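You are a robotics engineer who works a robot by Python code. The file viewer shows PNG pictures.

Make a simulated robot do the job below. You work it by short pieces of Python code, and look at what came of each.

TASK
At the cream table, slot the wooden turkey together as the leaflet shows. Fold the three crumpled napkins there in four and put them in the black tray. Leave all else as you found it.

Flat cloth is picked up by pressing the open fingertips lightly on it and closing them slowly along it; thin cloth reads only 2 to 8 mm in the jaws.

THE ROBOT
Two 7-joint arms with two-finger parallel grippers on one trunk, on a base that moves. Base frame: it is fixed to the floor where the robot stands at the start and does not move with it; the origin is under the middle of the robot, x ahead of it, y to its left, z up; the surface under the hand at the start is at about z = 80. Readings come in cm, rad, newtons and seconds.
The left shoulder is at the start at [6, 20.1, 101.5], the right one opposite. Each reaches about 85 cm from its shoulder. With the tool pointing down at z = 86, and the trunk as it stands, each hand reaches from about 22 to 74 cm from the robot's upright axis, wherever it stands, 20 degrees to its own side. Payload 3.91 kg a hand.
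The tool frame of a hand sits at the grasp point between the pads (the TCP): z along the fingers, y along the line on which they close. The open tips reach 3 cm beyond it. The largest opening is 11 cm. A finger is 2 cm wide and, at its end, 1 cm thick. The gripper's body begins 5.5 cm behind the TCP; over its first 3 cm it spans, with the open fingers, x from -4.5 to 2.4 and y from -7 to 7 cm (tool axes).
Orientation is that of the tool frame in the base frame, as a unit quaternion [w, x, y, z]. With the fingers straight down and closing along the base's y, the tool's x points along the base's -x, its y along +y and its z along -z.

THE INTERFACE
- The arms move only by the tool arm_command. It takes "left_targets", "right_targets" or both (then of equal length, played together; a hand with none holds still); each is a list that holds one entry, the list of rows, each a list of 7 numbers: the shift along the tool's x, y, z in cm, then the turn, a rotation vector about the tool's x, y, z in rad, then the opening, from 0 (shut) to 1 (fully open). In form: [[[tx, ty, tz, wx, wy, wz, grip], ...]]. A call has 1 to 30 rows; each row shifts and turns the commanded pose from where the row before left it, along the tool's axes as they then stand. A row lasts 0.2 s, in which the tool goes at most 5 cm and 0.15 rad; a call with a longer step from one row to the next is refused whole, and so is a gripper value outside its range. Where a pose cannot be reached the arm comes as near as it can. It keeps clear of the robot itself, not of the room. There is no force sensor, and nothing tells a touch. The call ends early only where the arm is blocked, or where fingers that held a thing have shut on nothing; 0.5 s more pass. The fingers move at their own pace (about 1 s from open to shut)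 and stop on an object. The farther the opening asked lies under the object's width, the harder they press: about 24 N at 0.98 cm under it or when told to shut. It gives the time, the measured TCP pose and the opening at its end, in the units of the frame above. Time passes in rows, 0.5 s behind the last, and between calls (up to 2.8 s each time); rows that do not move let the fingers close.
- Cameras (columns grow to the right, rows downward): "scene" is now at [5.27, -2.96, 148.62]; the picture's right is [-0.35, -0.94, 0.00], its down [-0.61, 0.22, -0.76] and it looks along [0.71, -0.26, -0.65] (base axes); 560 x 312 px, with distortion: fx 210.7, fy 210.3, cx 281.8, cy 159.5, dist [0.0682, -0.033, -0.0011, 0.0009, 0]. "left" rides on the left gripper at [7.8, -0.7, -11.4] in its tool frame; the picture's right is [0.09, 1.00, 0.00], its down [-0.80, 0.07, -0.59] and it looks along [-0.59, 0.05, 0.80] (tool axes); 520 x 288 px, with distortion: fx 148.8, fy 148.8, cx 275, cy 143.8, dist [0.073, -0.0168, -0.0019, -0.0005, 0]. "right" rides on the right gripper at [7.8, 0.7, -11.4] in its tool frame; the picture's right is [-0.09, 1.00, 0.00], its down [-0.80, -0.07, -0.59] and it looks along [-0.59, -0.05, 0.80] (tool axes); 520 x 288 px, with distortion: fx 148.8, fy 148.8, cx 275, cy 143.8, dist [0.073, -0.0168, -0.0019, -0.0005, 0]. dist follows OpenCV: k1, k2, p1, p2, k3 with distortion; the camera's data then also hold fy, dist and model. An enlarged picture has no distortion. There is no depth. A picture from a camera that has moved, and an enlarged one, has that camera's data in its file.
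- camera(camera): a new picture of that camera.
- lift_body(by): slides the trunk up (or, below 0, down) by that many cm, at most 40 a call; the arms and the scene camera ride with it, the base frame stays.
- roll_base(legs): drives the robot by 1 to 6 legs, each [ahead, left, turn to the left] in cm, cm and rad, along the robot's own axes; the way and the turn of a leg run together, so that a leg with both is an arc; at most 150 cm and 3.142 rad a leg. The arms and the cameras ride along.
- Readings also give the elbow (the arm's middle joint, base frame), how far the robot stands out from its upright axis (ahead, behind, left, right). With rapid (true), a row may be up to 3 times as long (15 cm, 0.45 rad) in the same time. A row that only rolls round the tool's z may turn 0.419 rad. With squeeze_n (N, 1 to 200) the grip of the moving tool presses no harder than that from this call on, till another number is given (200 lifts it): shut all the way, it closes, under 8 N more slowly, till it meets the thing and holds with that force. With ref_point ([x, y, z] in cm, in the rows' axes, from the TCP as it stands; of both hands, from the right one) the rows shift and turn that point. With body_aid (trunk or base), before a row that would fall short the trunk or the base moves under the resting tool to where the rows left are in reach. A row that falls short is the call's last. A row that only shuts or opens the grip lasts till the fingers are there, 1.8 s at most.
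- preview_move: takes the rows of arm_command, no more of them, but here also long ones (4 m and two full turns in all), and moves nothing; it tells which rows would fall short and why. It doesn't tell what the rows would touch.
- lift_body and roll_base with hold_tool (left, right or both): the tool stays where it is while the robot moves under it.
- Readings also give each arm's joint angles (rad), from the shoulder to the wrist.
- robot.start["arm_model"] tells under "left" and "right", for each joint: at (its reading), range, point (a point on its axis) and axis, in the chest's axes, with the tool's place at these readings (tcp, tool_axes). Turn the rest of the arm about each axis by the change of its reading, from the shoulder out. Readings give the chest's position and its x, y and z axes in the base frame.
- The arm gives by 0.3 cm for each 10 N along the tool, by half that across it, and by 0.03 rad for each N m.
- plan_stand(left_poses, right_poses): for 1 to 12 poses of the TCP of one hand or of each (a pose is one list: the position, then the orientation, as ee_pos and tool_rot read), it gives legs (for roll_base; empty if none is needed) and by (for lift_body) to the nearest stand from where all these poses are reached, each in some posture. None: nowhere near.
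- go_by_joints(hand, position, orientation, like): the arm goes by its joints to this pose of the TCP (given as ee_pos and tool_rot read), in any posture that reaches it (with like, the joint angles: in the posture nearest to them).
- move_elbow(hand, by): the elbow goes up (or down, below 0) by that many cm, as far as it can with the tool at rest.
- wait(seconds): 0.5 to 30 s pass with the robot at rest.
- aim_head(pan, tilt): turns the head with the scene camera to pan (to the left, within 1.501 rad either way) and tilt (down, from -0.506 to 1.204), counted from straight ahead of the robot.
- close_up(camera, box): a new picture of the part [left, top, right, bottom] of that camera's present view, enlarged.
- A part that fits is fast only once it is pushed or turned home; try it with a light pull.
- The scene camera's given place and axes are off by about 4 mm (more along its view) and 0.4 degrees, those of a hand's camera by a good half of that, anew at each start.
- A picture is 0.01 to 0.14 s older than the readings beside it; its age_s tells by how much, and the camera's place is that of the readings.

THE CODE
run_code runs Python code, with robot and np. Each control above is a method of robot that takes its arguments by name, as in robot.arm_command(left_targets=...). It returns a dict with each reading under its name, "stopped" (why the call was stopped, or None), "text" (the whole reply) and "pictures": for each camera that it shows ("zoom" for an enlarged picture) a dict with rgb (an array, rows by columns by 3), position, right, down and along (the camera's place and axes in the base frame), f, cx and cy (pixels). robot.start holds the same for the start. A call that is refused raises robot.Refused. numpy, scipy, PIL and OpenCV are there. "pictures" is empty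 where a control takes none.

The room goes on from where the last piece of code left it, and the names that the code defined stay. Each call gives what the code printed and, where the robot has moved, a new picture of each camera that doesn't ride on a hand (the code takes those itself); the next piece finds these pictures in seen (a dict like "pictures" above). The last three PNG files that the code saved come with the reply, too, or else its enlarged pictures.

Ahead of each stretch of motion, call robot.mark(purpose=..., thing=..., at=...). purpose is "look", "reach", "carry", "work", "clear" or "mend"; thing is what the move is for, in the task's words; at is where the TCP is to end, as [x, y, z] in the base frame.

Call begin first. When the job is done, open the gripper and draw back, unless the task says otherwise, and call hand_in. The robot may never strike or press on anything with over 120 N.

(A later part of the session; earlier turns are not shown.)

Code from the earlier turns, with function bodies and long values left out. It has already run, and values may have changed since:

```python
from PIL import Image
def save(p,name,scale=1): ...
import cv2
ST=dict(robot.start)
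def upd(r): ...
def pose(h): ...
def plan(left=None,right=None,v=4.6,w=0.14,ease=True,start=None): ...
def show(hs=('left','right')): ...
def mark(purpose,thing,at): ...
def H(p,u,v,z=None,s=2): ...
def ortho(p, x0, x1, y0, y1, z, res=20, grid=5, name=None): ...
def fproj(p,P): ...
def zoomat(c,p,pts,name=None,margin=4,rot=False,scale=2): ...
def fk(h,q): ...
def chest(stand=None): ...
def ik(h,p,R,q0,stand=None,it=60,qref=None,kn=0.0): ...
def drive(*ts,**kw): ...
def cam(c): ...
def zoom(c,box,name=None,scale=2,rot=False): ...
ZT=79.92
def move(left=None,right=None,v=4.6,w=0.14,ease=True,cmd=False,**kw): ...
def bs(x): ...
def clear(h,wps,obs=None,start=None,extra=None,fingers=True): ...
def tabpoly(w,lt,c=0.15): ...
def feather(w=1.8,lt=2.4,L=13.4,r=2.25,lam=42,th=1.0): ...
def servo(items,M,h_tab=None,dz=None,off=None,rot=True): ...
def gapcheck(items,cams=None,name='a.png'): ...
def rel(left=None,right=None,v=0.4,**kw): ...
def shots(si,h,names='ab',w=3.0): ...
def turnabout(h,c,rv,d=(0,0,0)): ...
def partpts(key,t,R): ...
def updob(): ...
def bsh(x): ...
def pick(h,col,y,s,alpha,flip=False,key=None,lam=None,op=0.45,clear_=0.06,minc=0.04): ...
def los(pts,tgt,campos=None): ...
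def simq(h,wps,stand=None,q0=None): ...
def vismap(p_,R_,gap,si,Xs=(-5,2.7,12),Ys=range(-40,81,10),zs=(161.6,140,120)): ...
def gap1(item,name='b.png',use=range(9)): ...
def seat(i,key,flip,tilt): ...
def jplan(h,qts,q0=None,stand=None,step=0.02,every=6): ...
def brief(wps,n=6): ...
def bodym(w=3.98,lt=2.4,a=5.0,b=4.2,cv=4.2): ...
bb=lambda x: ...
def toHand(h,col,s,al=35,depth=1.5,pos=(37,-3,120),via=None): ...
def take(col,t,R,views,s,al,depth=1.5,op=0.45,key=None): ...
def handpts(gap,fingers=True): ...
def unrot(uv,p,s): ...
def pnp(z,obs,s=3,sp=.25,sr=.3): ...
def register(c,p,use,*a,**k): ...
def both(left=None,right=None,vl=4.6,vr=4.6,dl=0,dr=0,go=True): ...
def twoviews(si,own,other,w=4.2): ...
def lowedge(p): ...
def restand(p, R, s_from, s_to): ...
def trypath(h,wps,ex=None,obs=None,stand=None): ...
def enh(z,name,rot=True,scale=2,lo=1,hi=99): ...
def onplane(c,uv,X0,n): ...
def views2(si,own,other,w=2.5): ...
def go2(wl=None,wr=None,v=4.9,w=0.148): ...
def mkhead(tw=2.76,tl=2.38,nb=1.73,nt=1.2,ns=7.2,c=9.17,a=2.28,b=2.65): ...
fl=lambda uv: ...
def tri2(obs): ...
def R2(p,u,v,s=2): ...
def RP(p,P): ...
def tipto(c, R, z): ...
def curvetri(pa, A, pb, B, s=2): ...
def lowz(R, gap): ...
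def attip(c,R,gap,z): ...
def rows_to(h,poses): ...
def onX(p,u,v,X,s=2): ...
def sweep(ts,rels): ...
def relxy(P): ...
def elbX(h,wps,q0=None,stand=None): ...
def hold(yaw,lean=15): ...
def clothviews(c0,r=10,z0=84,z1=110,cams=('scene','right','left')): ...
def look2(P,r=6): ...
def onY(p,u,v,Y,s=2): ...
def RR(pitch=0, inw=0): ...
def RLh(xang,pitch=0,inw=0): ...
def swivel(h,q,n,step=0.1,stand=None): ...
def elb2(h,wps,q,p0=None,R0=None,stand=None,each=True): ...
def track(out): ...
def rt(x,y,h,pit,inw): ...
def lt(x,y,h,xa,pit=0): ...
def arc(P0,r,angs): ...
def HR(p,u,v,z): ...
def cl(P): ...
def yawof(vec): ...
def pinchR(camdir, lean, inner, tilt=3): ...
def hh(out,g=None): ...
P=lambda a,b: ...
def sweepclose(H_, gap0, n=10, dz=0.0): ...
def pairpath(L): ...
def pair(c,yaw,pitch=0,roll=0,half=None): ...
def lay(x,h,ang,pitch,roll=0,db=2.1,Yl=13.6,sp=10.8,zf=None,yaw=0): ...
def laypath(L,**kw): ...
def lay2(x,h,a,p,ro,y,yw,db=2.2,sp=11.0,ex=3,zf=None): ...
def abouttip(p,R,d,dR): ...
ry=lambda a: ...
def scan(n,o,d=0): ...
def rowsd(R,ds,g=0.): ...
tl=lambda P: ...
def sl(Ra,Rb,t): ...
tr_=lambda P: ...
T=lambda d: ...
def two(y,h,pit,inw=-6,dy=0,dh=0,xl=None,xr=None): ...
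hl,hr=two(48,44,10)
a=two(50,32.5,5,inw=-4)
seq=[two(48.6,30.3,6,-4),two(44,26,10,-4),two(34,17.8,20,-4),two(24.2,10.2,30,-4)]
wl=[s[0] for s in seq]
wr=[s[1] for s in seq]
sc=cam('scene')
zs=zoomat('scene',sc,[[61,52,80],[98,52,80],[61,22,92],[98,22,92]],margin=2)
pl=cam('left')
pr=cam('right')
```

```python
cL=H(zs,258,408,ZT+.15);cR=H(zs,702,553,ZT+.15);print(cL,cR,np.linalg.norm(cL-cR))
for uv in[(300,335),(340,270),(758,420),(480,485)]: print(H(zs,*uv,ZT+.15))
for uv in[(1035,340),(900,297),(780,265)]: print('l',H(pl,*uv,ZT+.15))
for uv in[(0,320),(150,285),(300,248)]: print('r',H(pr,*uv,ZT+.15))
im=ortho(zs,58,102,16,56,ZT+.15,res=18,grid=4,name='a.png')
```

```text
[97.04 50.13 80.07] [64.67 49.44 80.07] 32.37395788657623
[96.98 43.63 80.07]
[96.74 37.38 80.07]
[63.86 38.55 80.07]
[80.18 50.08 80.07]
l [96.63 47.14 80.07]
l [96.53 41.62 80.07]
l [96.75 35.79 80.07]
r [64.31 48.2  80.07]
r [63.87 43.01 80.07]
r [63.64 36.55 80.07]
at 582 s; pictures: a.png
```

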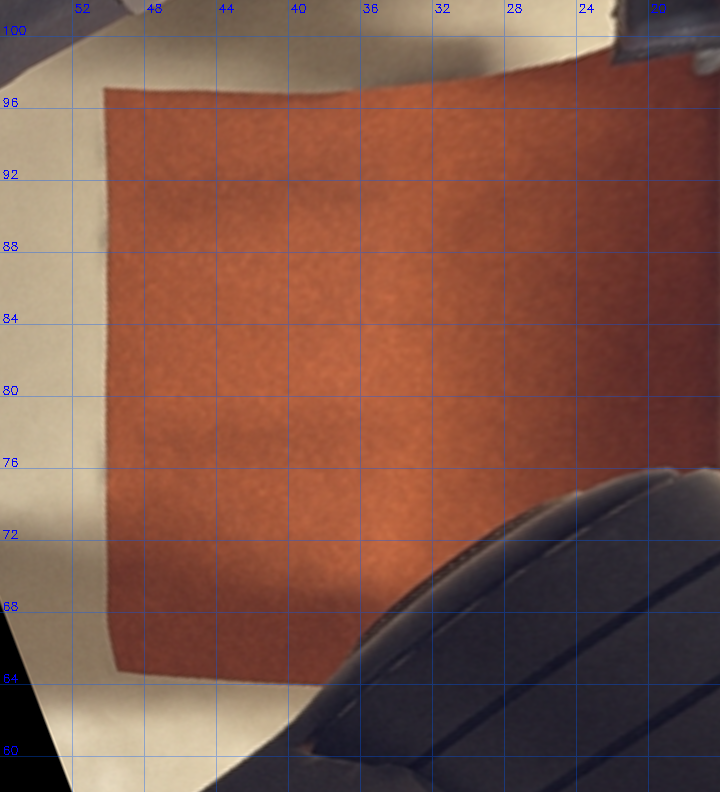

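```python
F=33.6
seq=[two(F+r_*np.cos(np.radians(a_)),r_*np.sin(np.radians(a_)),30,-4,xl=94.6+0.3*k,xr=64.4+0.6*k) for a_,r_,k in[(115,12.8,0.2),(90,12.2,0.4),(65,12.1,0.6),(40,12.4,0.8),(20,13.0,1),(9,13.5,1)]]
wl=[s[0] for s in seq];wr=[s[1] for s in seq]
elb2('left',wl,np.array(ST['left_joint angles']))
r=robot.preview_move(**{h+'_targets':[a] for h,a in plan(wl,wr,v=2.0).items()});print(r['text'])
```

```text
left [94. 30. 94.] maxX 90 err 0.00 margin 0.97 j6 0.10 [ 0.04  0.77 -0.35  1.68  0.03  0.1   1.24] [ 90.  58. 137.]
    left [95. 35. 95.] maxX 91 err 0.00 margin 0.77 j6 0.00 [ 0.06  0.65 -0.35  1.88  0.    0.    1.21] [ 91.  61. 139.]
    left [95. 40. 93.] maxX 93 err 0.00 margin 0.60 j6 0.07 [ 0.14  0.6  -0.31  2.06 -0.04 -0.13  1.18] [ 93.  63. 140.]
    left [95. 45. 90.] maxX 95 err 0.00 margin 0.47 j6 0.22 [ 0.27  0.63 -0.26  2.18 -0.1  -0.31  1.17] [ 95.  62. 138.]
    left [95. 47. 87.] maxX 97 err 0.00 margin 0.43 j6 0.46 [ 0.37  0.73 -0.23  2.22 -0.16 -0.46  1.16] [ 97.  61. 136.]
    left [95. 48. 85.] maxX 98 err 0.00 margin 0.43 j6 0.55 [ 0.42  0.81 -0.23  2.23 -0.19 -0.55  1.16] [ 98.  59. 133.]
every row is in reach
at 582 s; pictures: scene
```

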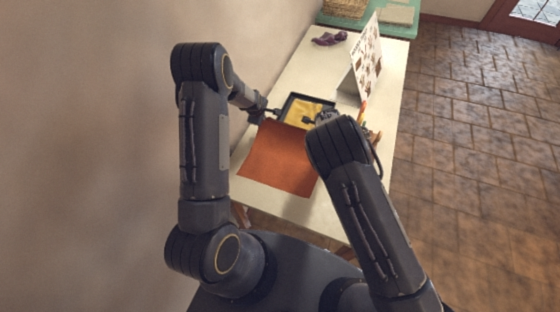

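```python
q0=np.array(ST['left_joint angles']);c,Rc=chest();pL,RL_=pose('left')
q=q0.copy()
for k in range(5):
    for i in range(10):
        t,Rt,pts,axs=fk('left',q);J=np.vstack([np.cross(axs,t-pts).T/30,axs.T]);n=np.linalg.svd(J)[2][-1]
        if n[2]>0: n=-n
        q=q+0.02*n
    q,e,er,pts=ik('left',pL,RL_,q);print(k,q,pts[3].round(1));elb2('left',wl,q,each=False)
```

```text
0 [ 0.03  0.88 -0.38  1.51  0.18  0.17  1.12] [ 88.7  55.4 134.5]
    left [95. 48. 85.] maxX 100 err 0.00 margin 0.43 j6 0.54 [ 0.5   0.8  -0.13  2.23 -0.11 -0.54  1.03] [100.  60. 133.]
1 [ 0.01  0.89 -0.42  1.51  0.33  0.17  1.  ] [ 88.   55.2 134.5]
    left [95. 48. 85.] maxX 101 err 0.00 margin 0.43 j6 0.53 [ 0.59  0.79 -0.04  2.23 -0.02 -0.53  0.91] [101.  62. 132.]
2 [-0.02  0.9  -0.46  1.51  0.48  0.18  0.87] [ 87.3  55.  134.5]
    left [95. 48. 85.] maxX 103 err 0.00 margin 0.43 j6 0.53 [ 0.67  0.79  0.06  2.23  0.06 -0.53  0.79] [103.  63. 132.]
3 [-0.05  0.91 -0.51  1.51  0.63  0.2   0.75] [ 86.4  54.7 134.5]
    left [95. 48. 85.] maxX 104 err 0.00 margin 0.43 j6 0.54 [ 0.74  0.8   0.14  2.23  0.13 -0.54  0.67] [104.  64. 131.]
4 [-0.08  0.93 -0.56  1.51  0.77  0.22  0.63] [ 85.5  54.5 134.4]
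    left [95. 48. 85.] maxX 105 err 0.00 margin 0.43 j6 0.55 [ 0.82  0.81  0.23  2.23  0.21 -0.55  0.56] [105.  65. 130.]
at 582 s; pictures: none, as the robot has not moved
```

```python
A_=[(115,12.8,0.2),(90,12.2,0.4),(65,12.1,0.6),(40,12.4,0.8),(20,13.0,1),(9,13.5,1)]
def foldseq(pits,inl,inr=-4):
    o=[]
    for (a_,r_,k),pt in zip(A_,pits):
        y,h=F+r_*np.cos(np.radians(a_)),r_*np.sin(np.radians(a_))
        o.append((two(y,h,pt,-4+(inl+4)*min(1,k*2.5),xl=94.6+0.3*k)[0],two(y,h,pt,inr,xr=64.4+0.6*k)[1]))
    return o
for pits in([30]*6,[25,20,18,18,20,22],[20,12,8,8,10,15],[35,40,40,38,35,35]):
    for inl in(-4,-8,-12):
        print(pits,inl,end='');elb2('left',[s[0] for s in foldseq(pits,inl)],q0,each=False)
```

```text
[30, 30, 30, 30, 30, 30] -4    left [95. 48. 85.] maxX 98 err 0.00 margin 0.43 j6 0.55 [ 0.42  0.81 -0.23  2.23 -0.19 -0.55  1.16] [ 98.  59. 133.]
[30, 30, 30, 30, 30, 30] -8    left [94. 48. 85.] maxX 93 err 0.00 margin 0.41 j6 0.62 [ 0.23  0.86 -0.39  2.24 -0.14 -0.62  1.27] [ 93.  56. 133.]
[30, 30, 30, 30, 30, 30] -12    left [94. 48. 85.] maxX 89 err 0.00 margin 0.40 j6 0.68 [ 0.06  0.94 -0.52  2.26 -0.07 -0.68  1.36] [ 89.  54. 133.]
[25, 20, 18, 18, 20, 22] -4    left [95. 48. 85.] maxX 95 err 0.00 margin 0.49 j6 0.32 [ 0.29  0.78 -0.3   2.16 -0.1  -0.32  1.16] [ 95.  59. 135.]
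[25, 20, 18, 18, 20, 22] -8    left [94. 48. 85.] maxX 91 err 0.00 margin 0.47 j6 0.38 [ 0.11  0.84 -0.45  2.18 -0.08 -0.38  1.27] [ 91.  56. 135.]
[25, 20, 18, 18, 20, 22] -12    left [94. 48. 85.] maxX 87 err 0.00 margin 0.46 j6 0.42 [-0.04  0.92 -0.58  2.19 -0.05 -0.42  1.37] [ 87.  55. 134.]
[20, 12, 8, 8, 10, 15] -4    left [95. 48. 85.] maxX 92 err 0.00 margin 0.56 j6 0.12 [ 0.17  0.79 -0.39  2.09 -0.05 -0.12  1.18] [ 92.  58. 135.]
[20, 12, 8, 8, 10, 15] -8    left [94. 48. 85.] maxX 89 err 0.00 margin 0.54 j6 0.17 [ 0.02  0.85 -0.52  2.11 -0.06 -0.17  1.29] [ 89.  56. 135.]
[20, 12, 8, 8, 10, 15] -12    left [94. 48. 85.] maxX 85 err 0.00 margin 0.53 j6 0.20 [-0.11  0.92 -0.63  2.12 -0.05 -0.2   1.39] [ 85.  55. 135.]
[35, 40, 40, 38, 35, 35] -4    left [95. 49. 84.] maxX 100 err 0.00 margin 0.40 j6 0.69 [ 0.5   0.84 -0.18  2.25 -0.25 -0.69  1.16] [100.  60. 132.]
[35, 40, 40, 38, 35, 35] -8    left [94. 49. 84.] maxX 95 err 0.00 margin 0.38 j6 0.78 [ 0.31  0.89 -0.33  2.27 -0.18 -0.78  1.24] [ 95.  57. 132.]
[35, 40, 40, 38, 35, 35] -12    left [94. 49. 84.] maxX 91 err 0.00 margin 0.37 j6 0.84 [ 0.15  0.96 -0.46  2.29 -0.09 -0.84  1.33] [ 91.  54. 131.]
at 582 s; pictures: none, as the robot has not moved
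```

```python
seq=foldseq([25,20,18,19,23,27],-9);wl=[s[0] for s in seq];wr=[s[1] for s in seq]
elb2('left',wl,q0,each=False);hh(plan(wl,wr))
mark('work','fold the orange napkin in half',wr[-1][0])
r=move(wl,wr,v=2.0)
show()
sc=cam('scene');zs=zoomat('scene',sc,[[61,54,80],[100,54,80],[61,28,85],[100,28,85]],margin=2);enh(zs,'a.png',rot=False,lo=0.2,hi=99.8)
pl=cam('left');save(pl,'b.png',2)
pr=cam('right');save(pr,'c.png',2)
```

```text
left [94. 48. 85.] maxX 91 err 0.00 margin 0.43 j6 0.54 [ 0.14  0.87 -0.45  2.23 -0.11 -0.54  1.3 ] [ 91.  56. 134.]
hand to hand (np.float64(6.2), 7)
left p [94.5  48.27 84.65] z [ 0.15 -0.45 -0.88] y [ 0.    0.89 -0.45] gap 0.17 q [0.129, 0.866, -0.463, 2.234, -0.126, -0.545, 1.318] elb [ 91.02  55.8  134.  ]
right p [65.11 48.24 84.61] z [-0.07 -0.46 -0.89] y [ 0.   -0.89  0.46] gap 0.17 q [-1.297, 1.415, -0.62, 1.929, 0.424, 0.003, 2.213] elb [ 68.47  72.26 130.5 ]
at 586 s; pictures: scene, a.png, b.png, c.png
```

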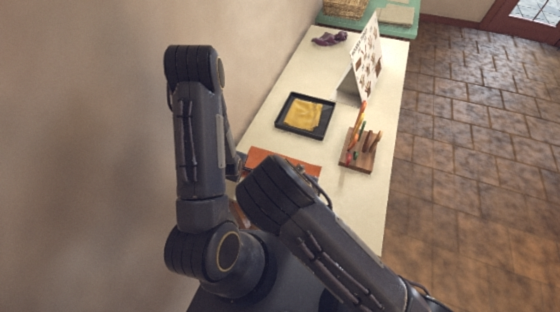

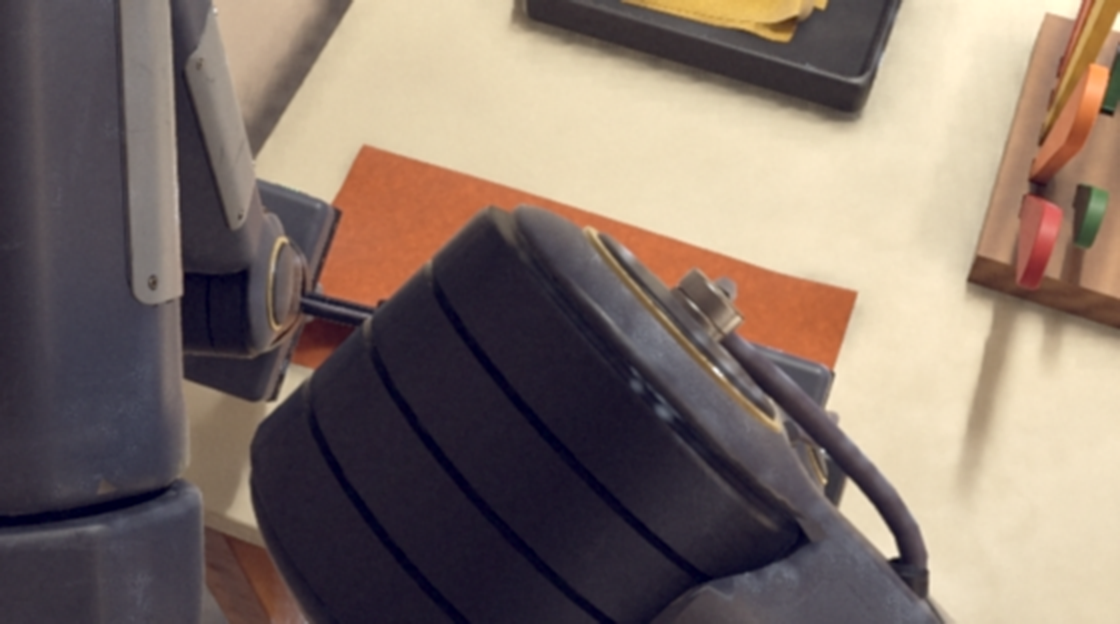

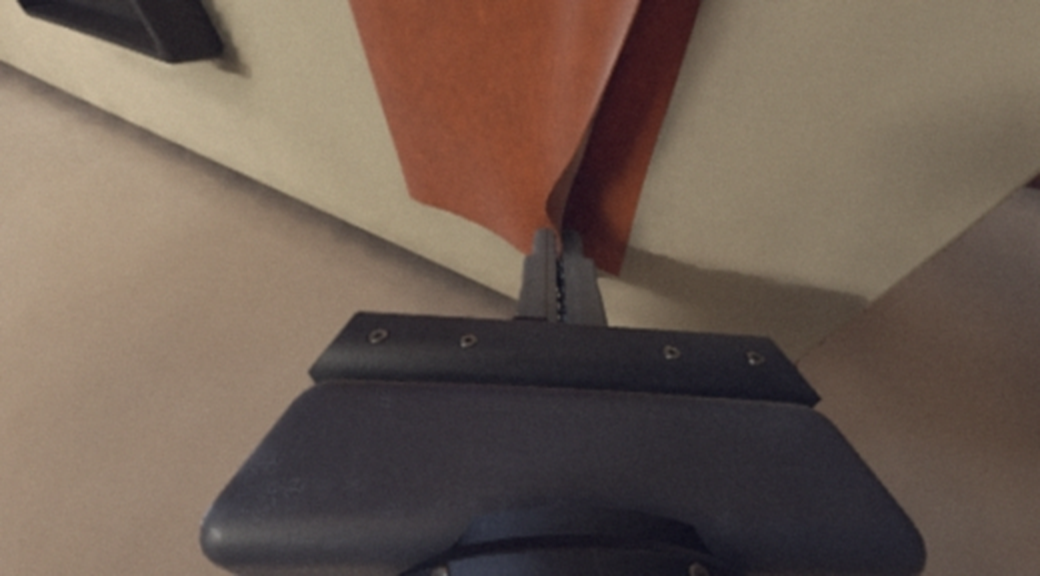

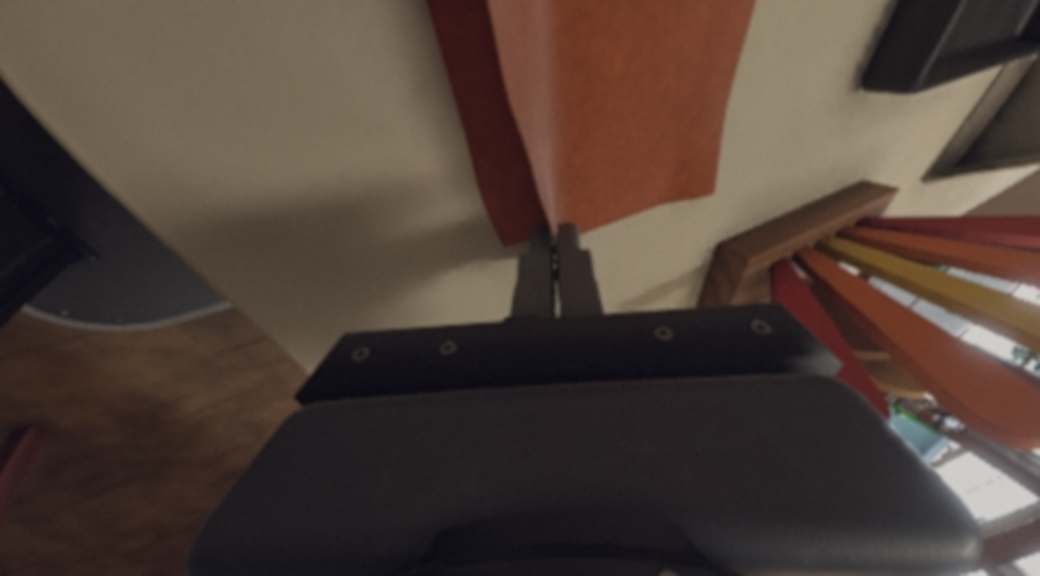

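```python
print('fold',H(zs,365,146,ZT+.6),H(zs,856,292,ZT+.6),H(zs,600,218,ZT+.6),H(pl,411,196,ZT+.6),H(pr,714,193,ZT+.6))
print('corners',H(pl,619,275,ZT+.15),H(pr,503,246,ZT+.15))
print('hem',H(pl,690,30,ZT+.15),H(pr,435,20,ZT+.15))
```

```text
fold [97.09 34.38 80.52] [63.87 33.75 80.52] [80.61 34.22 80.52] [96.88 34.61 80.52] [63.21 33.1  80.52]
corners [96.95 50.28 80.07] [64.58 49.1  80.07]
hem [86.21 49.83 80.07] [73.64 49.61 80.07]
at 586 s; pictures: none, as the robot has not moved
```

```python
a=(two(47.45,1.55,25,-9,xl=94.9)[0],two(47.15,1.5,25,-4,xr=65.1)[1])
mark('work','fold the orange napkin in half',a[1][0])
r=move([a[0]],[a[1]],v=0.6)
g=2.2/11
mark('clear','orange napkin',a[1][0]+[0,4,5])
wl,wr=[[(p+[0,0.5,0.05],R,g*.5),(p+[0,1.0,0.1],R,g),(p+[0,1.6,0.15],R,g),(p+[0,2.2,0.3],R,g)] for p,R,_ in a]
r=move(wl,wr,v=0.35,ease=False)
wl,wr=[[(p+[0,3.4,1.0],R,g),(p+[0,4.0,3.0],R,g*1.3),(p+[-0.0,3,7],R,g*1.5)] for p,R,_ in a]
r=move(wl,wr,v=1.6)
show()
pl=cam('left');save(pl,'b.png',2)
pr=cam('right');save(pr,'c.png',2)
```

```text
left p [94.54 51.74 91.17] z [ 0.15 -0.42 -0.9 ] y [ 0.    0.91 -0.42] gap 3.25 q [0.038, 0.585, -0.546, 2.386, -0.124, -0.384, 1.234] elb [ 90.77  62.72 140.8 ]
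right p [65.31 51.43 91.12] z [-0.07 -0.42 -0.9 ] y [ 0.   -0.91  0.42] gap 3.39 q [-1.436, 1.227, -0.689, 2.039, 0.431, 0.159, 2.182] elb [ 65.68  76.95 136.1 ]
at 591 s; pictures: scene, b.png, c.png
```

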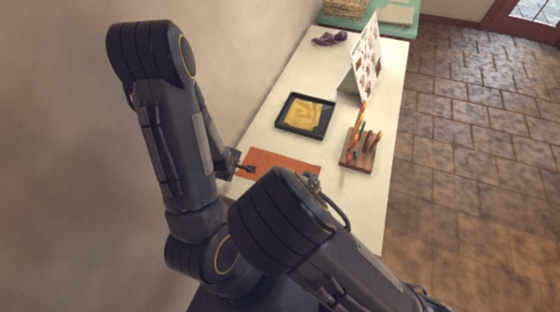

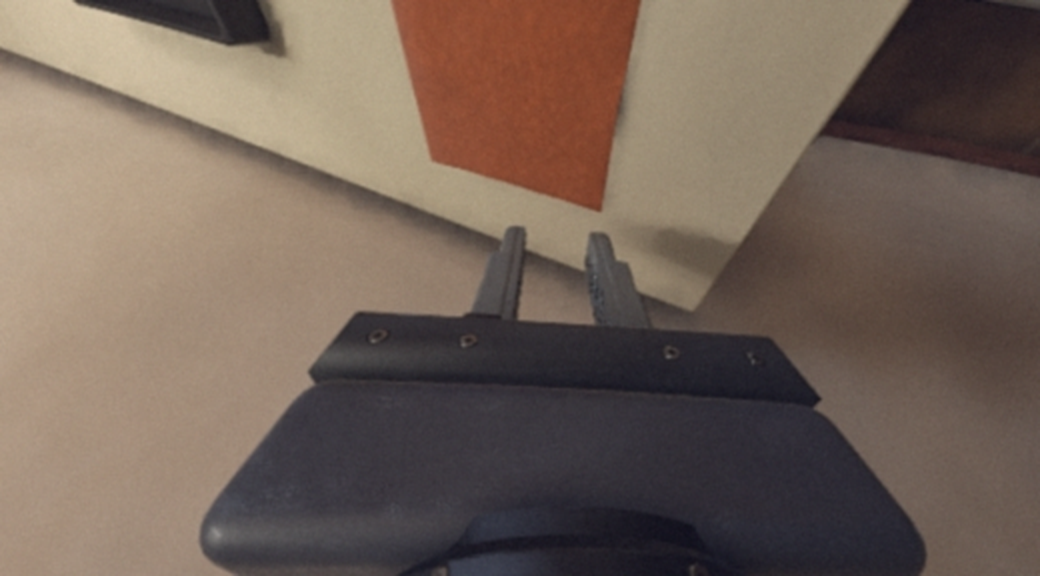

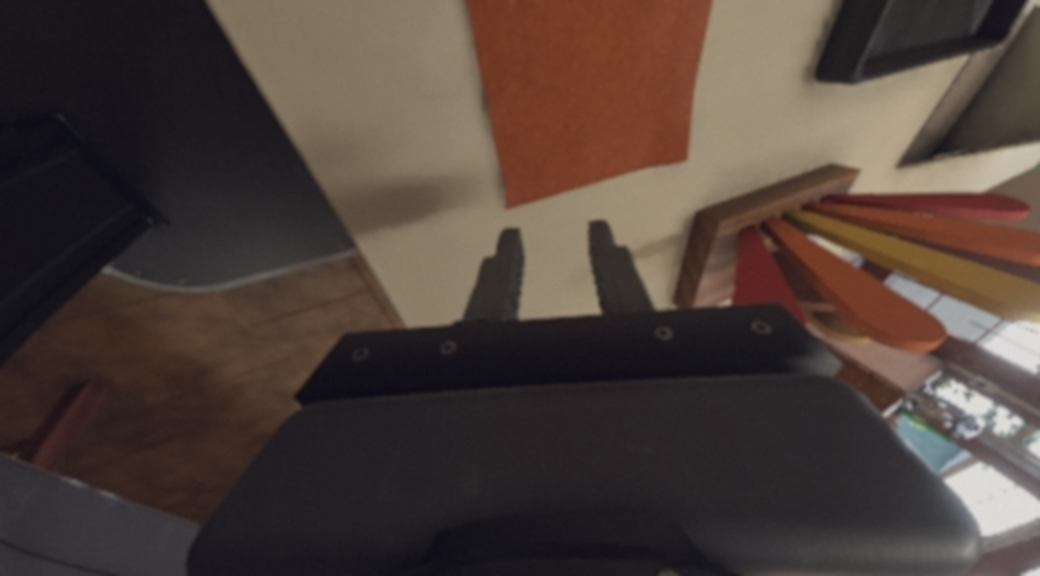

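```python
nL=H(pl,601,211,ZT+.3);fL=H(pl,432,160,ZT+.6);nR=H(pr,506,207,ZT+.3);fR=H(pr,688,160,ZT+.6);print(nL,fL,nR,fR)
zr=zoom('right',[225,50,375,135]);enh(zr,'a.png',rot=False)
u=((nL-nR)+(fL-fR))*[1,1,0];u/=np.linalg.norm(u);v=np.array([u[1],-u[0],0]);print(u,v,(fR-nR)@u,(fR-nR)@v)
P=lambda a,b:nR*[1,1,0]+u*a+v*b
Ra=pinchR(-v,10,u);Rb=pinchR(-v,-14,u,0.5);G0=6.6
pa=attip(P(2.45,2.6),Ra,G0,ZT+0.03);pb=attip(P(2.45+(fR-nR)@u*13.4/16.5,13.4),Rb,G0,ZT+0.06);print(pa,pb)
pL,RL_=pose('left');pR,RR_=pose('right')
wl=[(pL+(pa-pL)*0.45+[0,0,5],sl(RL_,Ra,0.6),5/11),(pa+[1,1,7],Ra,G0/11)]
wr=[(pR+(pb-pR)*0.7+[0,0,7],sl(RR_,Rb,0.55),5/11),(pb+[0,0,7],Rb,G0/11)]
elb2('left',wl+[(pa,Ra)],np.array(ST['left_joint angles']));elb2('right',wr+[(pb,Rb)],np.array(ST['right_joint angles']))
out=plan(wl,wr,v=4);hh(out);clear('right',wr+[(pb,Rb,G0/11)]);clear('left',wl+[(pa,Ra,G0/11)])
hh(plan(wl+[(pa,Ra,G0/11)],wr+[(pb,Rb,G0/11)]))
print(robot.preview_move(**{h+'_targets':[a] for h,a in out.items()})['text'])
```

```text
[96.99 50.63 80.22] [97.21 34.88 80.52] [63.94 50.25 80.22] [63.55 33.22 80.52]
[1.   0.03 0.  ] [ 0.03 -1.    0.  ] -0.9026208667438261 17.010985539327432
[66.29 48.24 83.29] [66.06 36.18 83.17]
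    left [82. 50. 93.] maxX 89 err 0.00 margin 0.26 j6 0.08 [-0.53  0.7  -0.67  2.34 -0.22 -0.08  0.86] [ 79.  63. 143.]
    left [67. 49. 90.] maxX 76 err 0.00 margin 0.34 j6 0.00 [-0.81  0.94 -0.48  2.11 -0.29  0.2   0.78] [ 69.  62. 140.]
    left [66. 48. 83.] maxX 67 err 0.00 margin 0.59 j6 0.06 [-0.76  1.18 -0.45  2.   -0.27  0.06  0.81] [ 65.  58. 134.]
    right [66. 41. 93.] maxX 64 err 0.00 margin 0.64 j6 0.15 [-0.66  1.04 -0.23  1.6  -0.07  0.57  1.28] [ 51.  58. 137.]
    right [66. 36. 90.] maxX 50 err 0.00 margin 0.75 j6 0.66 [-0.42  1.3   0.    1.05 -0.22  1.17  0.57] [ 50.  51. 127.]
    right [66. 36. 83.] maxX 51 err 0.00 margin 0.61 j6 1.09 [-0.39  1.45 -0.01  0.98 -0.24  1.09  0.55] [ 51.  50. 123.]
hand to hand (np.float64(1.7), 9)
{'leaflet': (np.float64(36.7), array([66.1, 36.2, 83.2]), array([ -4.,  -2., -22.])), 'turkey': (np.float64(4.2), array([66. , 37.8, 91. ]), array([-2.4, -5.8, -5.5])), 'block': (np.float64(6.0), array([66.1, 36.2, 83.2]), array([-1. , -4.9, -1.5])), 'tray': (np.float64(11.9), array([66.1, 36.2, 83.2]), array([-4.7,  1.8, -7.5])), 'wall': (np.float64(29.0), array([65.3, 50.9, 91.2]), array([ 10. ,   2.3, -14.5]))}
{'leaflet': (np.float64(54.2), array([66.3, 48.2, 83.3]), array([-4.7, -1.8, -7.5])), 'turkey': (np.float64(10.8), array([66.3, 48.2, 83.3]), array([-2.4, -5.8, -7.5])), 'block': (np.float64(17.1), array([66.3, 48.2, 83.3]), array([-1. , -4.3,  3. ])), 'tray': (np.float64(26.7), array([66.3, 48.2, 83.3]), array([-4.7,  1.8, -7.5])), 'wall': (np.float64(7.6), array([93.9, 51.7, 91.2]), array([-4.7,  1.8, -7.5]))}
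hand to hand (np.float64(1.7), 9)
every row is in reach
at 591 s; pictures: scene, a.png
```

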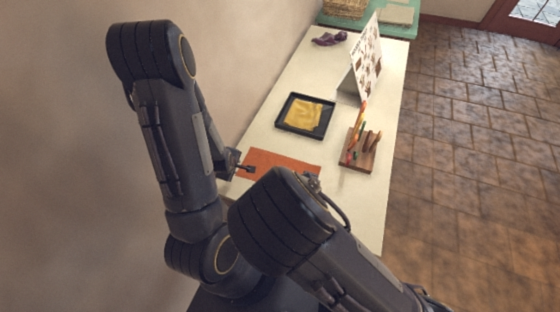

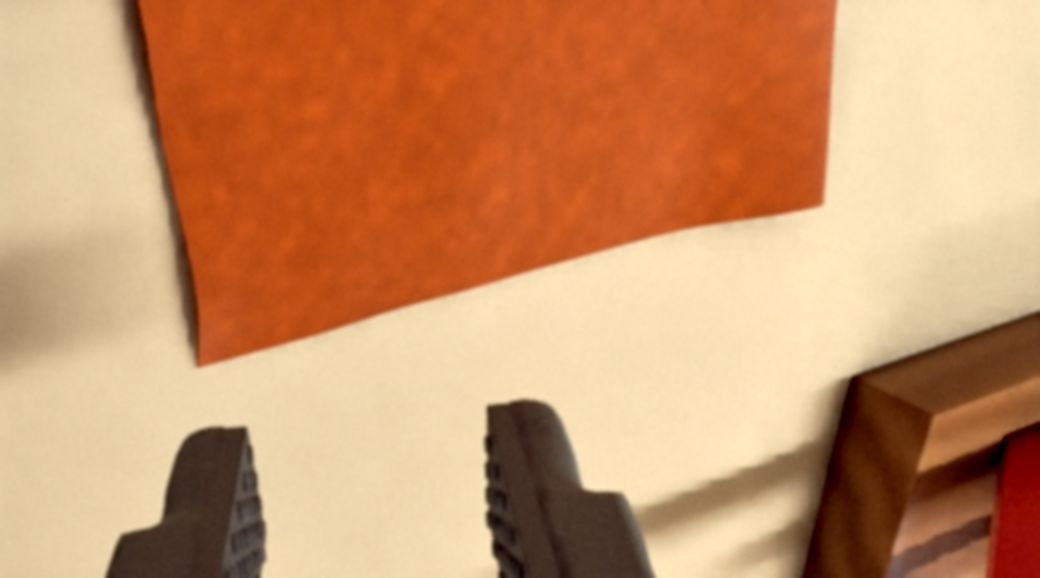

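```python
mark('reach','end of the half-folded orange napkin',pb)
r=move(wl,wr,v=4)
show()
def dots(z,pts,name):
    im=z['rgb'].copy()
    for q in fproj(z,np.array(pts)): cv2.circle(im,(int(round(q[0])),int(round(q[1]))),2,(0,255,0),-1)
    Image.fromarray(im).resize((im.shape[1]*2,im.shape[0]*2),Image.LANCZOS).save(name)
tips=[p+R.apply([a_,s_*G0/2,3]) for p,R in((pa,Ra),(pb,Rb)) for a_ in(-1,1) for s_ in(-1,1)]
pl=cam('left');zl=zoomat('left',pl,tips,margin=25);dots(zl,tips,'a.png')
pr=cam('right');zr=zoomat('right',pr,tips[4:],margin=25);dots(zr,tips,'b.png')
```

```text
left p [67.14 49.23 90.3 ] z [ 0.06 -0.17 -0.98] y [1.   0.03 0.06] gap 6.58 q [-0.822, 0.942, -0.48, 2.117, -0.316, 0.194, 0.815] elb [ 68.34  62.58 140.1 ]
right p [65.97 36.25 90.27] z [ 0.    0.24 -0.97] y [1.   0.03 0.01] gap 6.58 q [-0.419, 1.293, 0.017, 1.066, -0.239, 1.161, 0.581] elb [ 49.35  51.43 127.9 ]
at 595 s; pictures: scene, a.png, b.png
```

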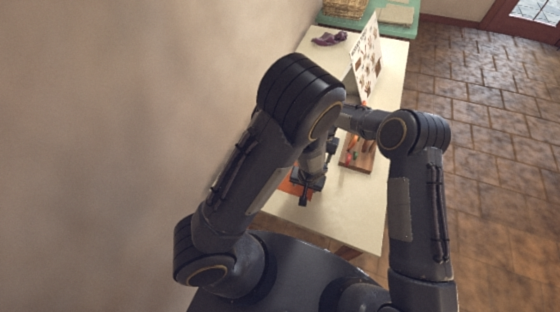

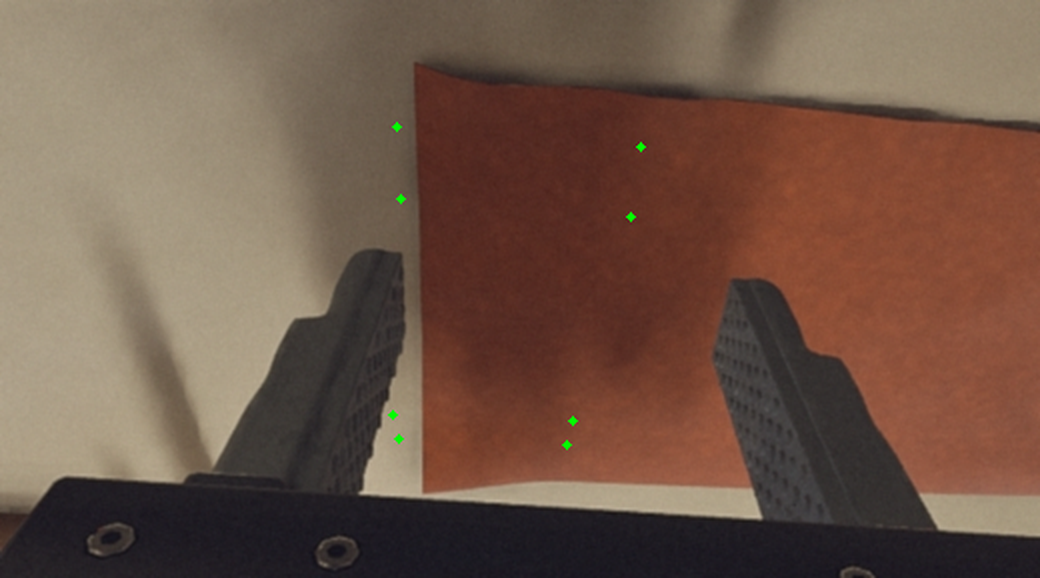

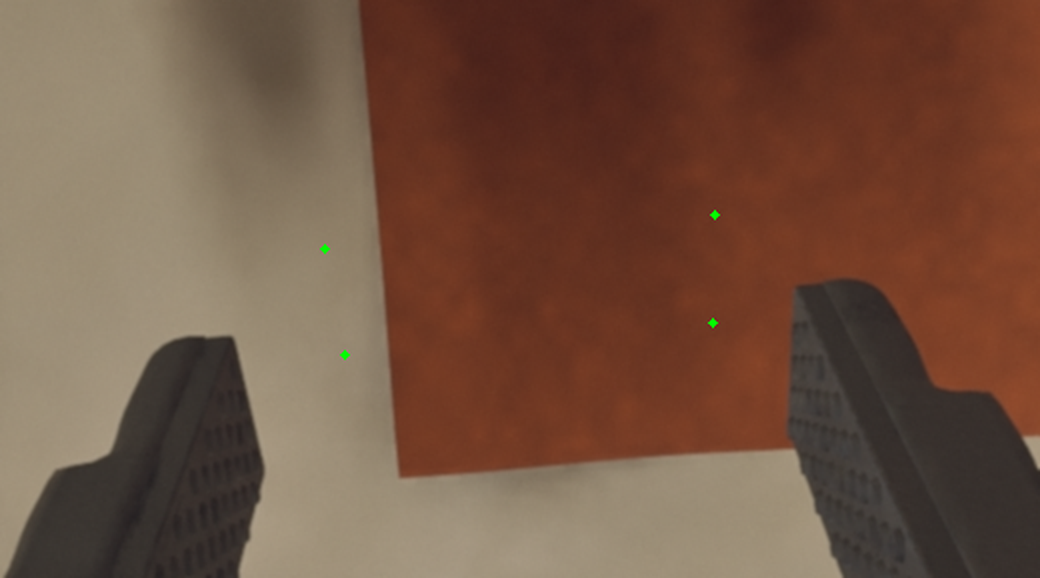

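```python
pa=pa-u*0.2;pb=pb+u*0.1
wl=[(pa+[0,0.2,2],Ra,G0/11),(pa,Ra,G0/11)];wr=[(pb+[0,0,2],Rb,G0/11),(pb,Rb,G0/11)]
mark('reach','end of the half-folded orange napkin',pb)
r=move(wl,wr,v=1.5)
show()
r=sweepclose({'left':(pa,Ra,u),'right':(pb,Rb,u)},G0)
show()
pl=cam('left');zl=zoomat('left',pl,tips,'a.png',margin=25)
pr=cam('right');zr=zoomat('right',pr,tips[4:],'b.png',margin=25)
```

```text
left p [66.09 48.25 83.33] z [ 0.06 -0.17 -0.98] y [1.   0.03 0.05] gap 6.54 q [-0.768, 1.185, -0.459, 2.012, -0.281, 0.054, 0.838] elb [ 64.33  58.66 134.  ]
right p [66.18 36.14 83.27] z [ 0.01  0.24 -0.97] y [1.   0.03 0.01] gap 6.58 q [-0.387, 1.447, 0.003, 0.988, -0.246, 1.082, 0.56] elb [ 50.56  50.08 122.9 ]
left p [69.1  48.34 83.28] z [ 0.05 -0.17 -0.98] y [1.   0.03 0.05] gap 0.28 q [-0.695, 1.155, -0.476, 2.056, -0.314, 0.009, 0.792] elb [ 66.44  57.47 134.2 ]
right p [69.14 36.14 83.31] z [ 0.    0.24 -0.97] y [1.   0.03 0.01] gap 0.28 q [-0.429, 1.501, 0.012, 0.89, -0.232, 1.133, 0.592] elb [ 52.56  50.47 121.6 ]
at 600 s; pictures: scene, a.png, b.png
```

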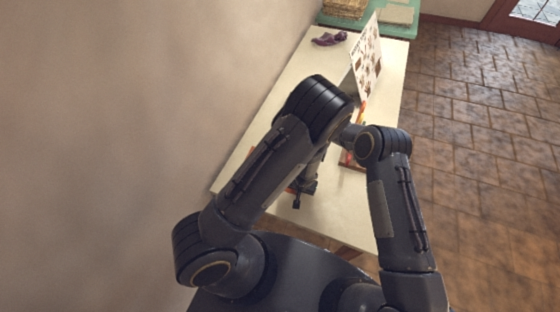

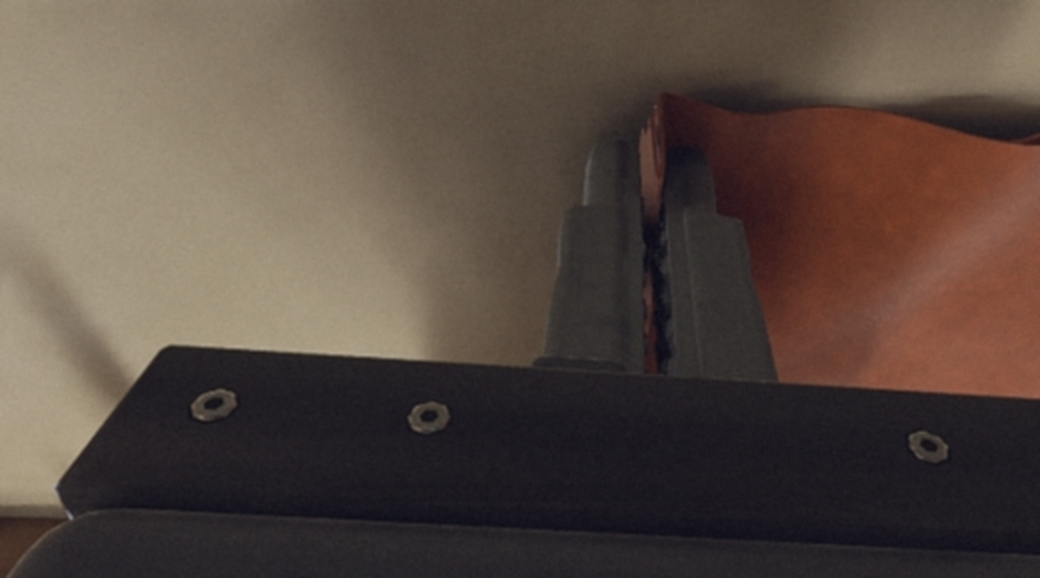

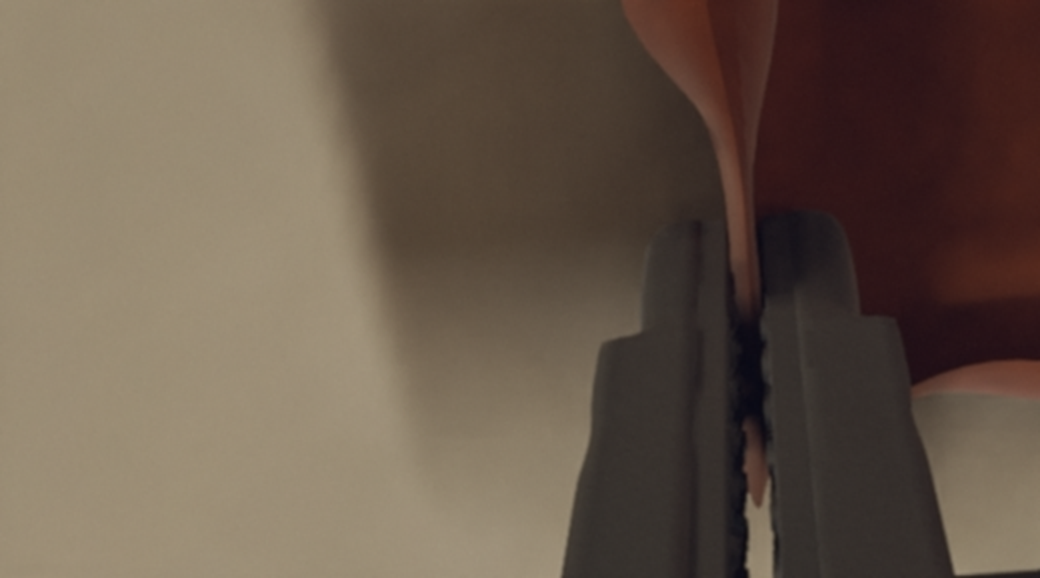

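```python
(pL,RL_),(pR,RR_)=pose('left'),pose('right');tl_=pL+RL_.apply([0,0,3]);tr2=pR+RR_.apply([0,0,3])
PAIR={'c':(tl_+tr2)/2,'Rl':RL_,'Rr':RR_,'dl':(tl_-tr2)/2};print(PAIR['c'],PAIR['dl'],yawof(PAIR['dl']))
y0=yawof(PAIR['dl'])-90
wl,wr=pairpath([((70.5,42.3,86),y0,0),((74,41.5,96),y0-4,1),((77,40.5,104),-15,3),((79,39,111),-40,8),((81,35,115),-70,15),((82,31,116.5),-88.6,20)])
elb2('left',wl,np.array(ST['left_joint angles']));elb2('right',wr,np.array(ST['right_joint angles']));out=plan(wl,wr,v=3.2,w=0.13);hh(out);clear('right',wr)
print(len(out['left']),robot.preview_move(**{h+'_targets':[a[:30]] for h,a in out.items()})['text'])
```

```text
[69.21 42.36 80.36] [ 0.05  5.48 -0.04] 89.45337403932191
    left [70. 48. 89.] maxX 71 err 0.00 margin 0.54 j6 0.07 [-0.7   0.95 -0.48  2.11 -0.35  0.14  0.75] [ 71.  60. 139.]
    left [74. 47. 99.] maxX 79 err 0.00 margin 0.51 j6 0.24 [-0.67  0.58 -0.47  2.13 -0.43  0.46  0.57] [ 79.  67. 145.]
    left [ 78.  46. 107.] maxX 86 err 0.00 margin 0.55 j6 0.60 [-0.6   0.32 -0.42  2.06 -0.46  0.74  0.27] [ 86.  73. 147.]
    left [ 82.  44. 114.] maxX 89 err 0.00 margin 0.64 j6 0.80 [-0.49  0.17 -0.36  1.91 -0.45  0.91 -0.33] [ 89.  76. 147.]
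    left [ 86.  38. 118.] maxX 90 err 0.00 margin 0.79 j6 0.90 [-0.29  0.21 -0.3   1.69 -0.27  0.91 -1.14] [ 90.  75. 146.]
    left [ 88.  32. 119.] maxX 90 err 0.00 margin 1.03 j6 0.91 [-0.12  0.33 -0.22  1.47 -0.07  0.94 -1.66] [ 90.  71. 145.]
    right [70. 36. 89.] maxX 53 err 0.00 margin 0.60 j6 1.18 [-0.47  1.42  0.03  0.89 -0.22  1.23  0.61] [ 53.  51. 125.]
    right [73. 35. 99.] maxX 53 err 0.00 margin 0.58 j6 1.29 [-0.54  1.33  0.05  0.76 -0.17  1.43  0.71] [ 53.  53. 128.]
    right [ 75.  35. 107.] maxX 53 err 0.00 margin 0.44 j6 1.49 [-0.58  1.27  0.05  0.62 -0.11  1.57  0.88] [ 53.  54. 130.]
    right [ 75.  35. 114.] maxX 52 err 0.00 margin 0.50 j6 1.41 [-0.6   1.05  0.01  0.81 -0.02  1.41  1.28] [ 50.  57. 136.]
    right [ 75.  34. 118.] maxX 50 err 0.00 margin 0.67 j6 1.14 [-0.71  0.9  -0.13  1.   -0.01  1.14  1.77] [ 49.  61. 140.]
    right [ 76.  32. 119.] maxX 52 err 0.00 margin 0.88 j6 1.05 [-0.83  0.91 -0.27  0.99 -0.06  1.05  2.12] [ 52.  63. 141.]
hand to hand (np.float64(2.1), 14)
{'leaflet': (np.float64(36.7), array([69.4, 36.1, 84.3]), array([ -4.,  -4., -22.])), 'turkey': (np.float64(7.9), array([69.4, 36.1, 84.3]), array([ 2.4, -5.8, -6.5])), 'block': (np.float64(8.8), array([69.4, 36.1, 84.3]), array([-2.4, -5.8, -5.5])), 'tray': (np.float64(12.4), array([69.4, 36.1, 84.3]), array([-4.7, -1.8, -7.5])), 'wall': (np.float64(22.4), array([ 75.8,  31.8, 119.2]), array([ 10. ,   2.3, -10.5]))}
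20 every row is in reach
at 600 s; pictures: scene
```

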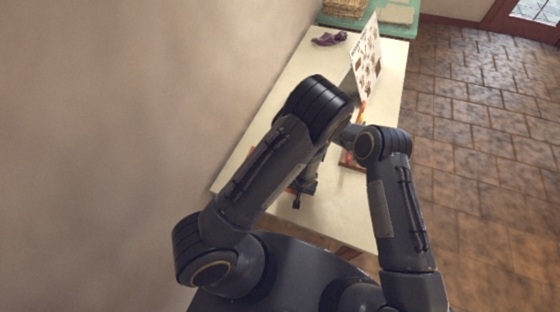

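```python
mark('carry','half-folded orange napkin to the black tray',wr[-1][0])
r=move(wl,wr,v=3.2,w=0.13)
show()
sc=cam('scene');zs=zoomat('scene',sc,[[72,31,84],[92,31,84],[72,31,122],[92,31,122]],margin=2);enh(zs,'a.png',rot=False,lo=0.2,hi=99.8)
pl=cam('left');save(pl,'b.png',2)
pr=cam('right');save(pr,'c.png',2)
```

```text
right off by [ 0.17  0.2  -0.17]
left p [ 87.91  32.5  119.26] z [-0.15 -0.4  -0.9 ] y [ 0.07 -0.92  0.39] gap 0.28 q [-0.148, 0.307, -0.25, 1.491, -0.079, 0.929, -1.655] elb [ 89.97  71.25 145.4 ]
right p [ 75.93  32.04 119.06] z [ 0.25 -0.33 -0.91] y [ 0.06 -0.93  0.36] gap 0.28 q [-0.84, 0.899, -0.267, 1.011, -0.075, 1.033, 2.128] elb [ 51.32  63.48 141.1 ]
at 606 s; pictures: scene, a.png, b.png, c.png
```

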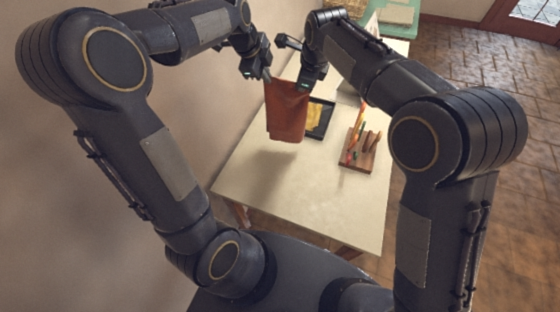

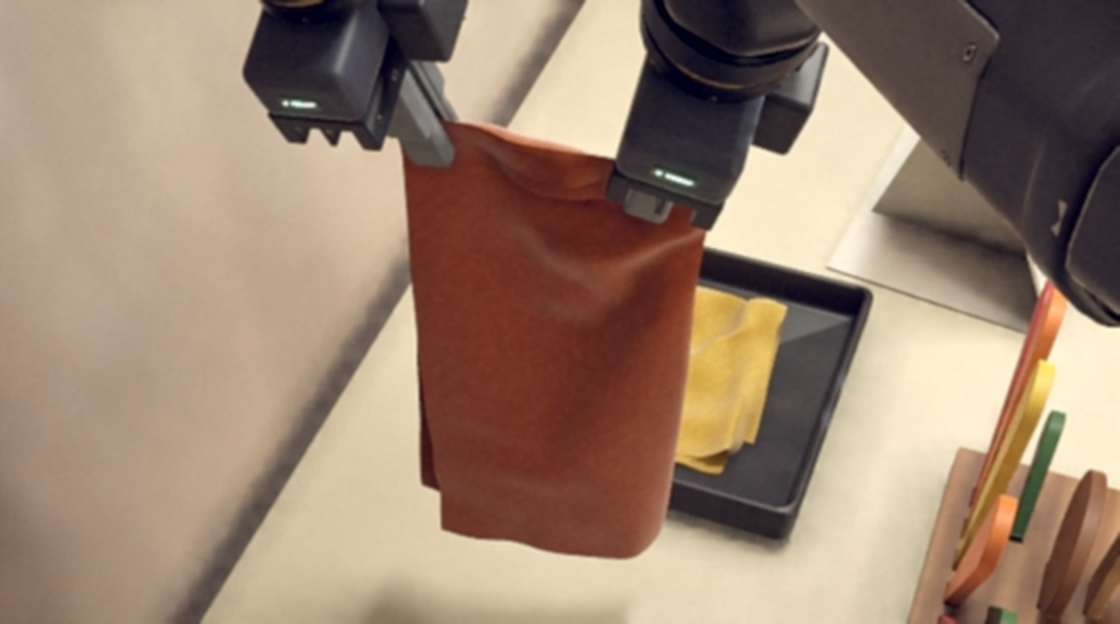

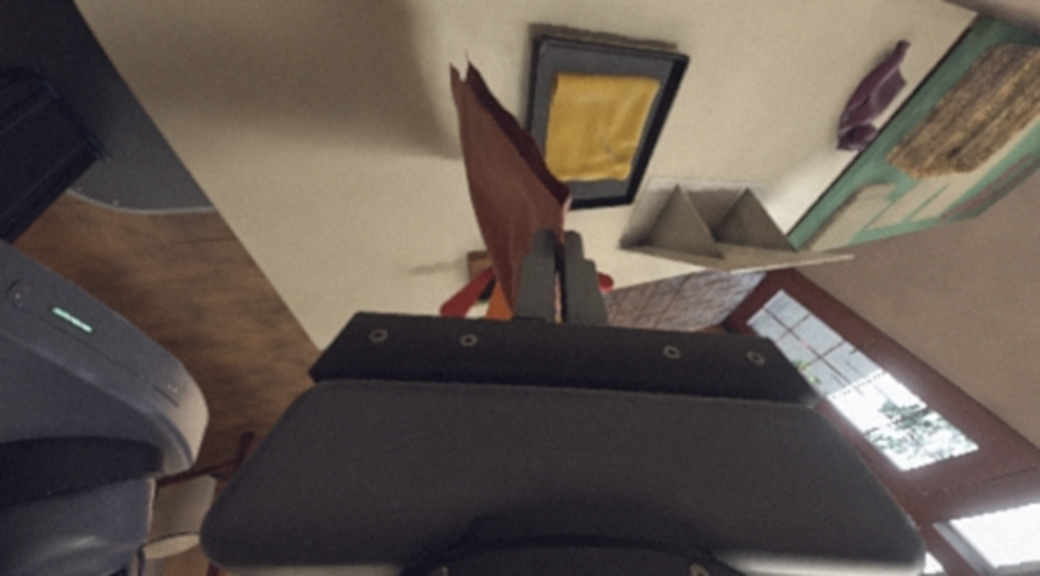

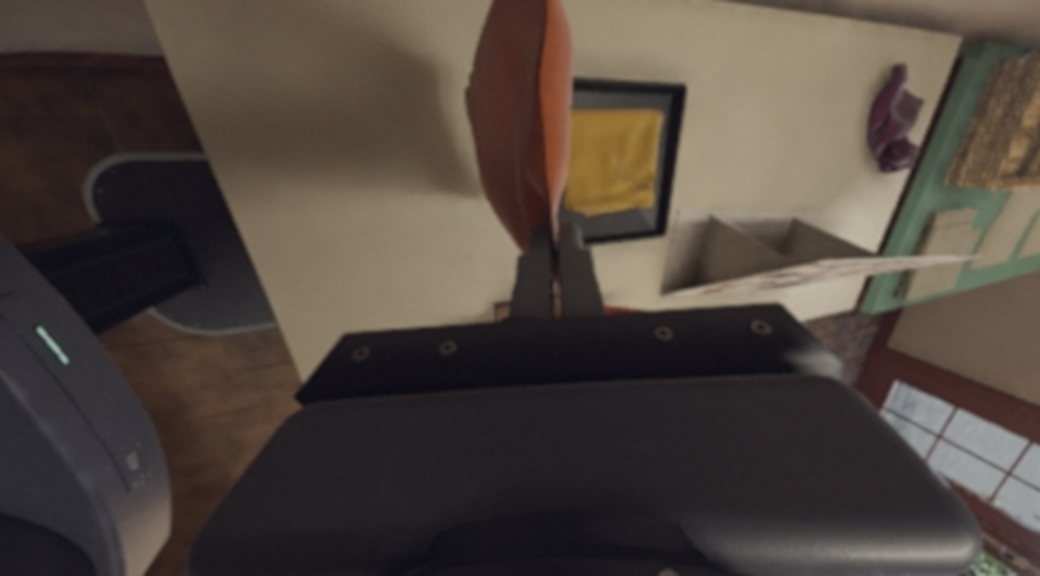

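```python
print(tri2([R2(zs,442,528),R2(pl,451,67)]),tri2([R2(zs,422,485),R2(pl,469,62)]))
for Y in(31,32,33): print(Y,onY(zs,650,545,Y),onY(zs,600,555,Y),onY(zs,703,235,Y),onY(zs,403,150,Y))
route=[(29,99,-60),(-1,68,-25),(0,35,-3),(21,15,-3)]
sweep(route,[(57,13),(57,31)])
mark('carry','half-folded orange napkin to the black tray',[78,28,119])
r=drive(*route[:3])
r=drive((21,15.5,-2.5))
r=upd(robot.aim_head(pan=0.0,tilt=0.85))
show()
```

```text
(array([88.66, 31.56, 86.2 ]), [0.43, 0.43]) (array([90.08, 30.48, 89.16]), [0.76, 0.76])
31 [74.8  31.   89.73] [78.03 31.   87.15] [ 74.15  31.   114.59] [ 89.86  31.   115.19]
32 [74.58 32.   91.06] [77.75 32.   88.53] [ 73.94  32.   115.44] [ 89.36  32.   116.03]
33 [74.37 33.   92.38] [77.48 33.   89.9 ] [ 73.74  33.   116.29] [ 88.85  33.   116.87]
[51. 93.] -80 leg 9 [array([73., 39.]), array([91., 42.])]
[40. 97.] -70 leg 12 [array([72., 48.]), array([89., 54.])]
[29. 99.] -60 leg 16 [array([69., 56.]), array([84., 65.])]
[17. 91.] -48 leg 14 [array([65., 57.]), array([78., 69.])]
[ 7. 81.] -37 leg 14 [array([60., 57.]), array([71., 71.])]
[-1. 68.] -25 leg 14 [array([56., 56.]), array([64., 72.])]
[-2. 57.] -18 leg 12 [array([56., 52.]), array([62., 69.])]
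[-2. 46.] -10 leg 11 [array([57., 49.]), array([60., 66.])]
[-0. 35.] -3 leg 11 [array([58., 45.]), array([59., 63.])]
[ 7. 28.] -3 leg 7 [array([65., 38.]), array([65., 56.])]
[14. 22.] -3 leg 7 [array([71., 32.]), array([72., 50.])]
[21. 15.] -3 leg 11 [array([79., 25.]), array([80., 43.])]
base [-0.49 35.52] -3.7 None
base [20.96 15.66] -2.8 None
left p [ 77.18  40.8  119.29] z [ 0.39 -0.17 -0.91] y [0.92 0.02 0.39] gap 0.28 q [-0.145, 0.311, -0.248, 1.482, -0.073, 0.935, -1.66] elb [ 38.68  44.77 145.3 ]
right p [ 77.01  28.82 119.06] z [ 0.34  0.23 -0.91] y [0.94 0.02 0.35] gap 0.28 q [-0.836, 0.904, -0.265, 1.0, -0.073, 1.045, 2.128] elb [ 44.51   5.86 141.  ]
at 617 s; pictures: scene
```

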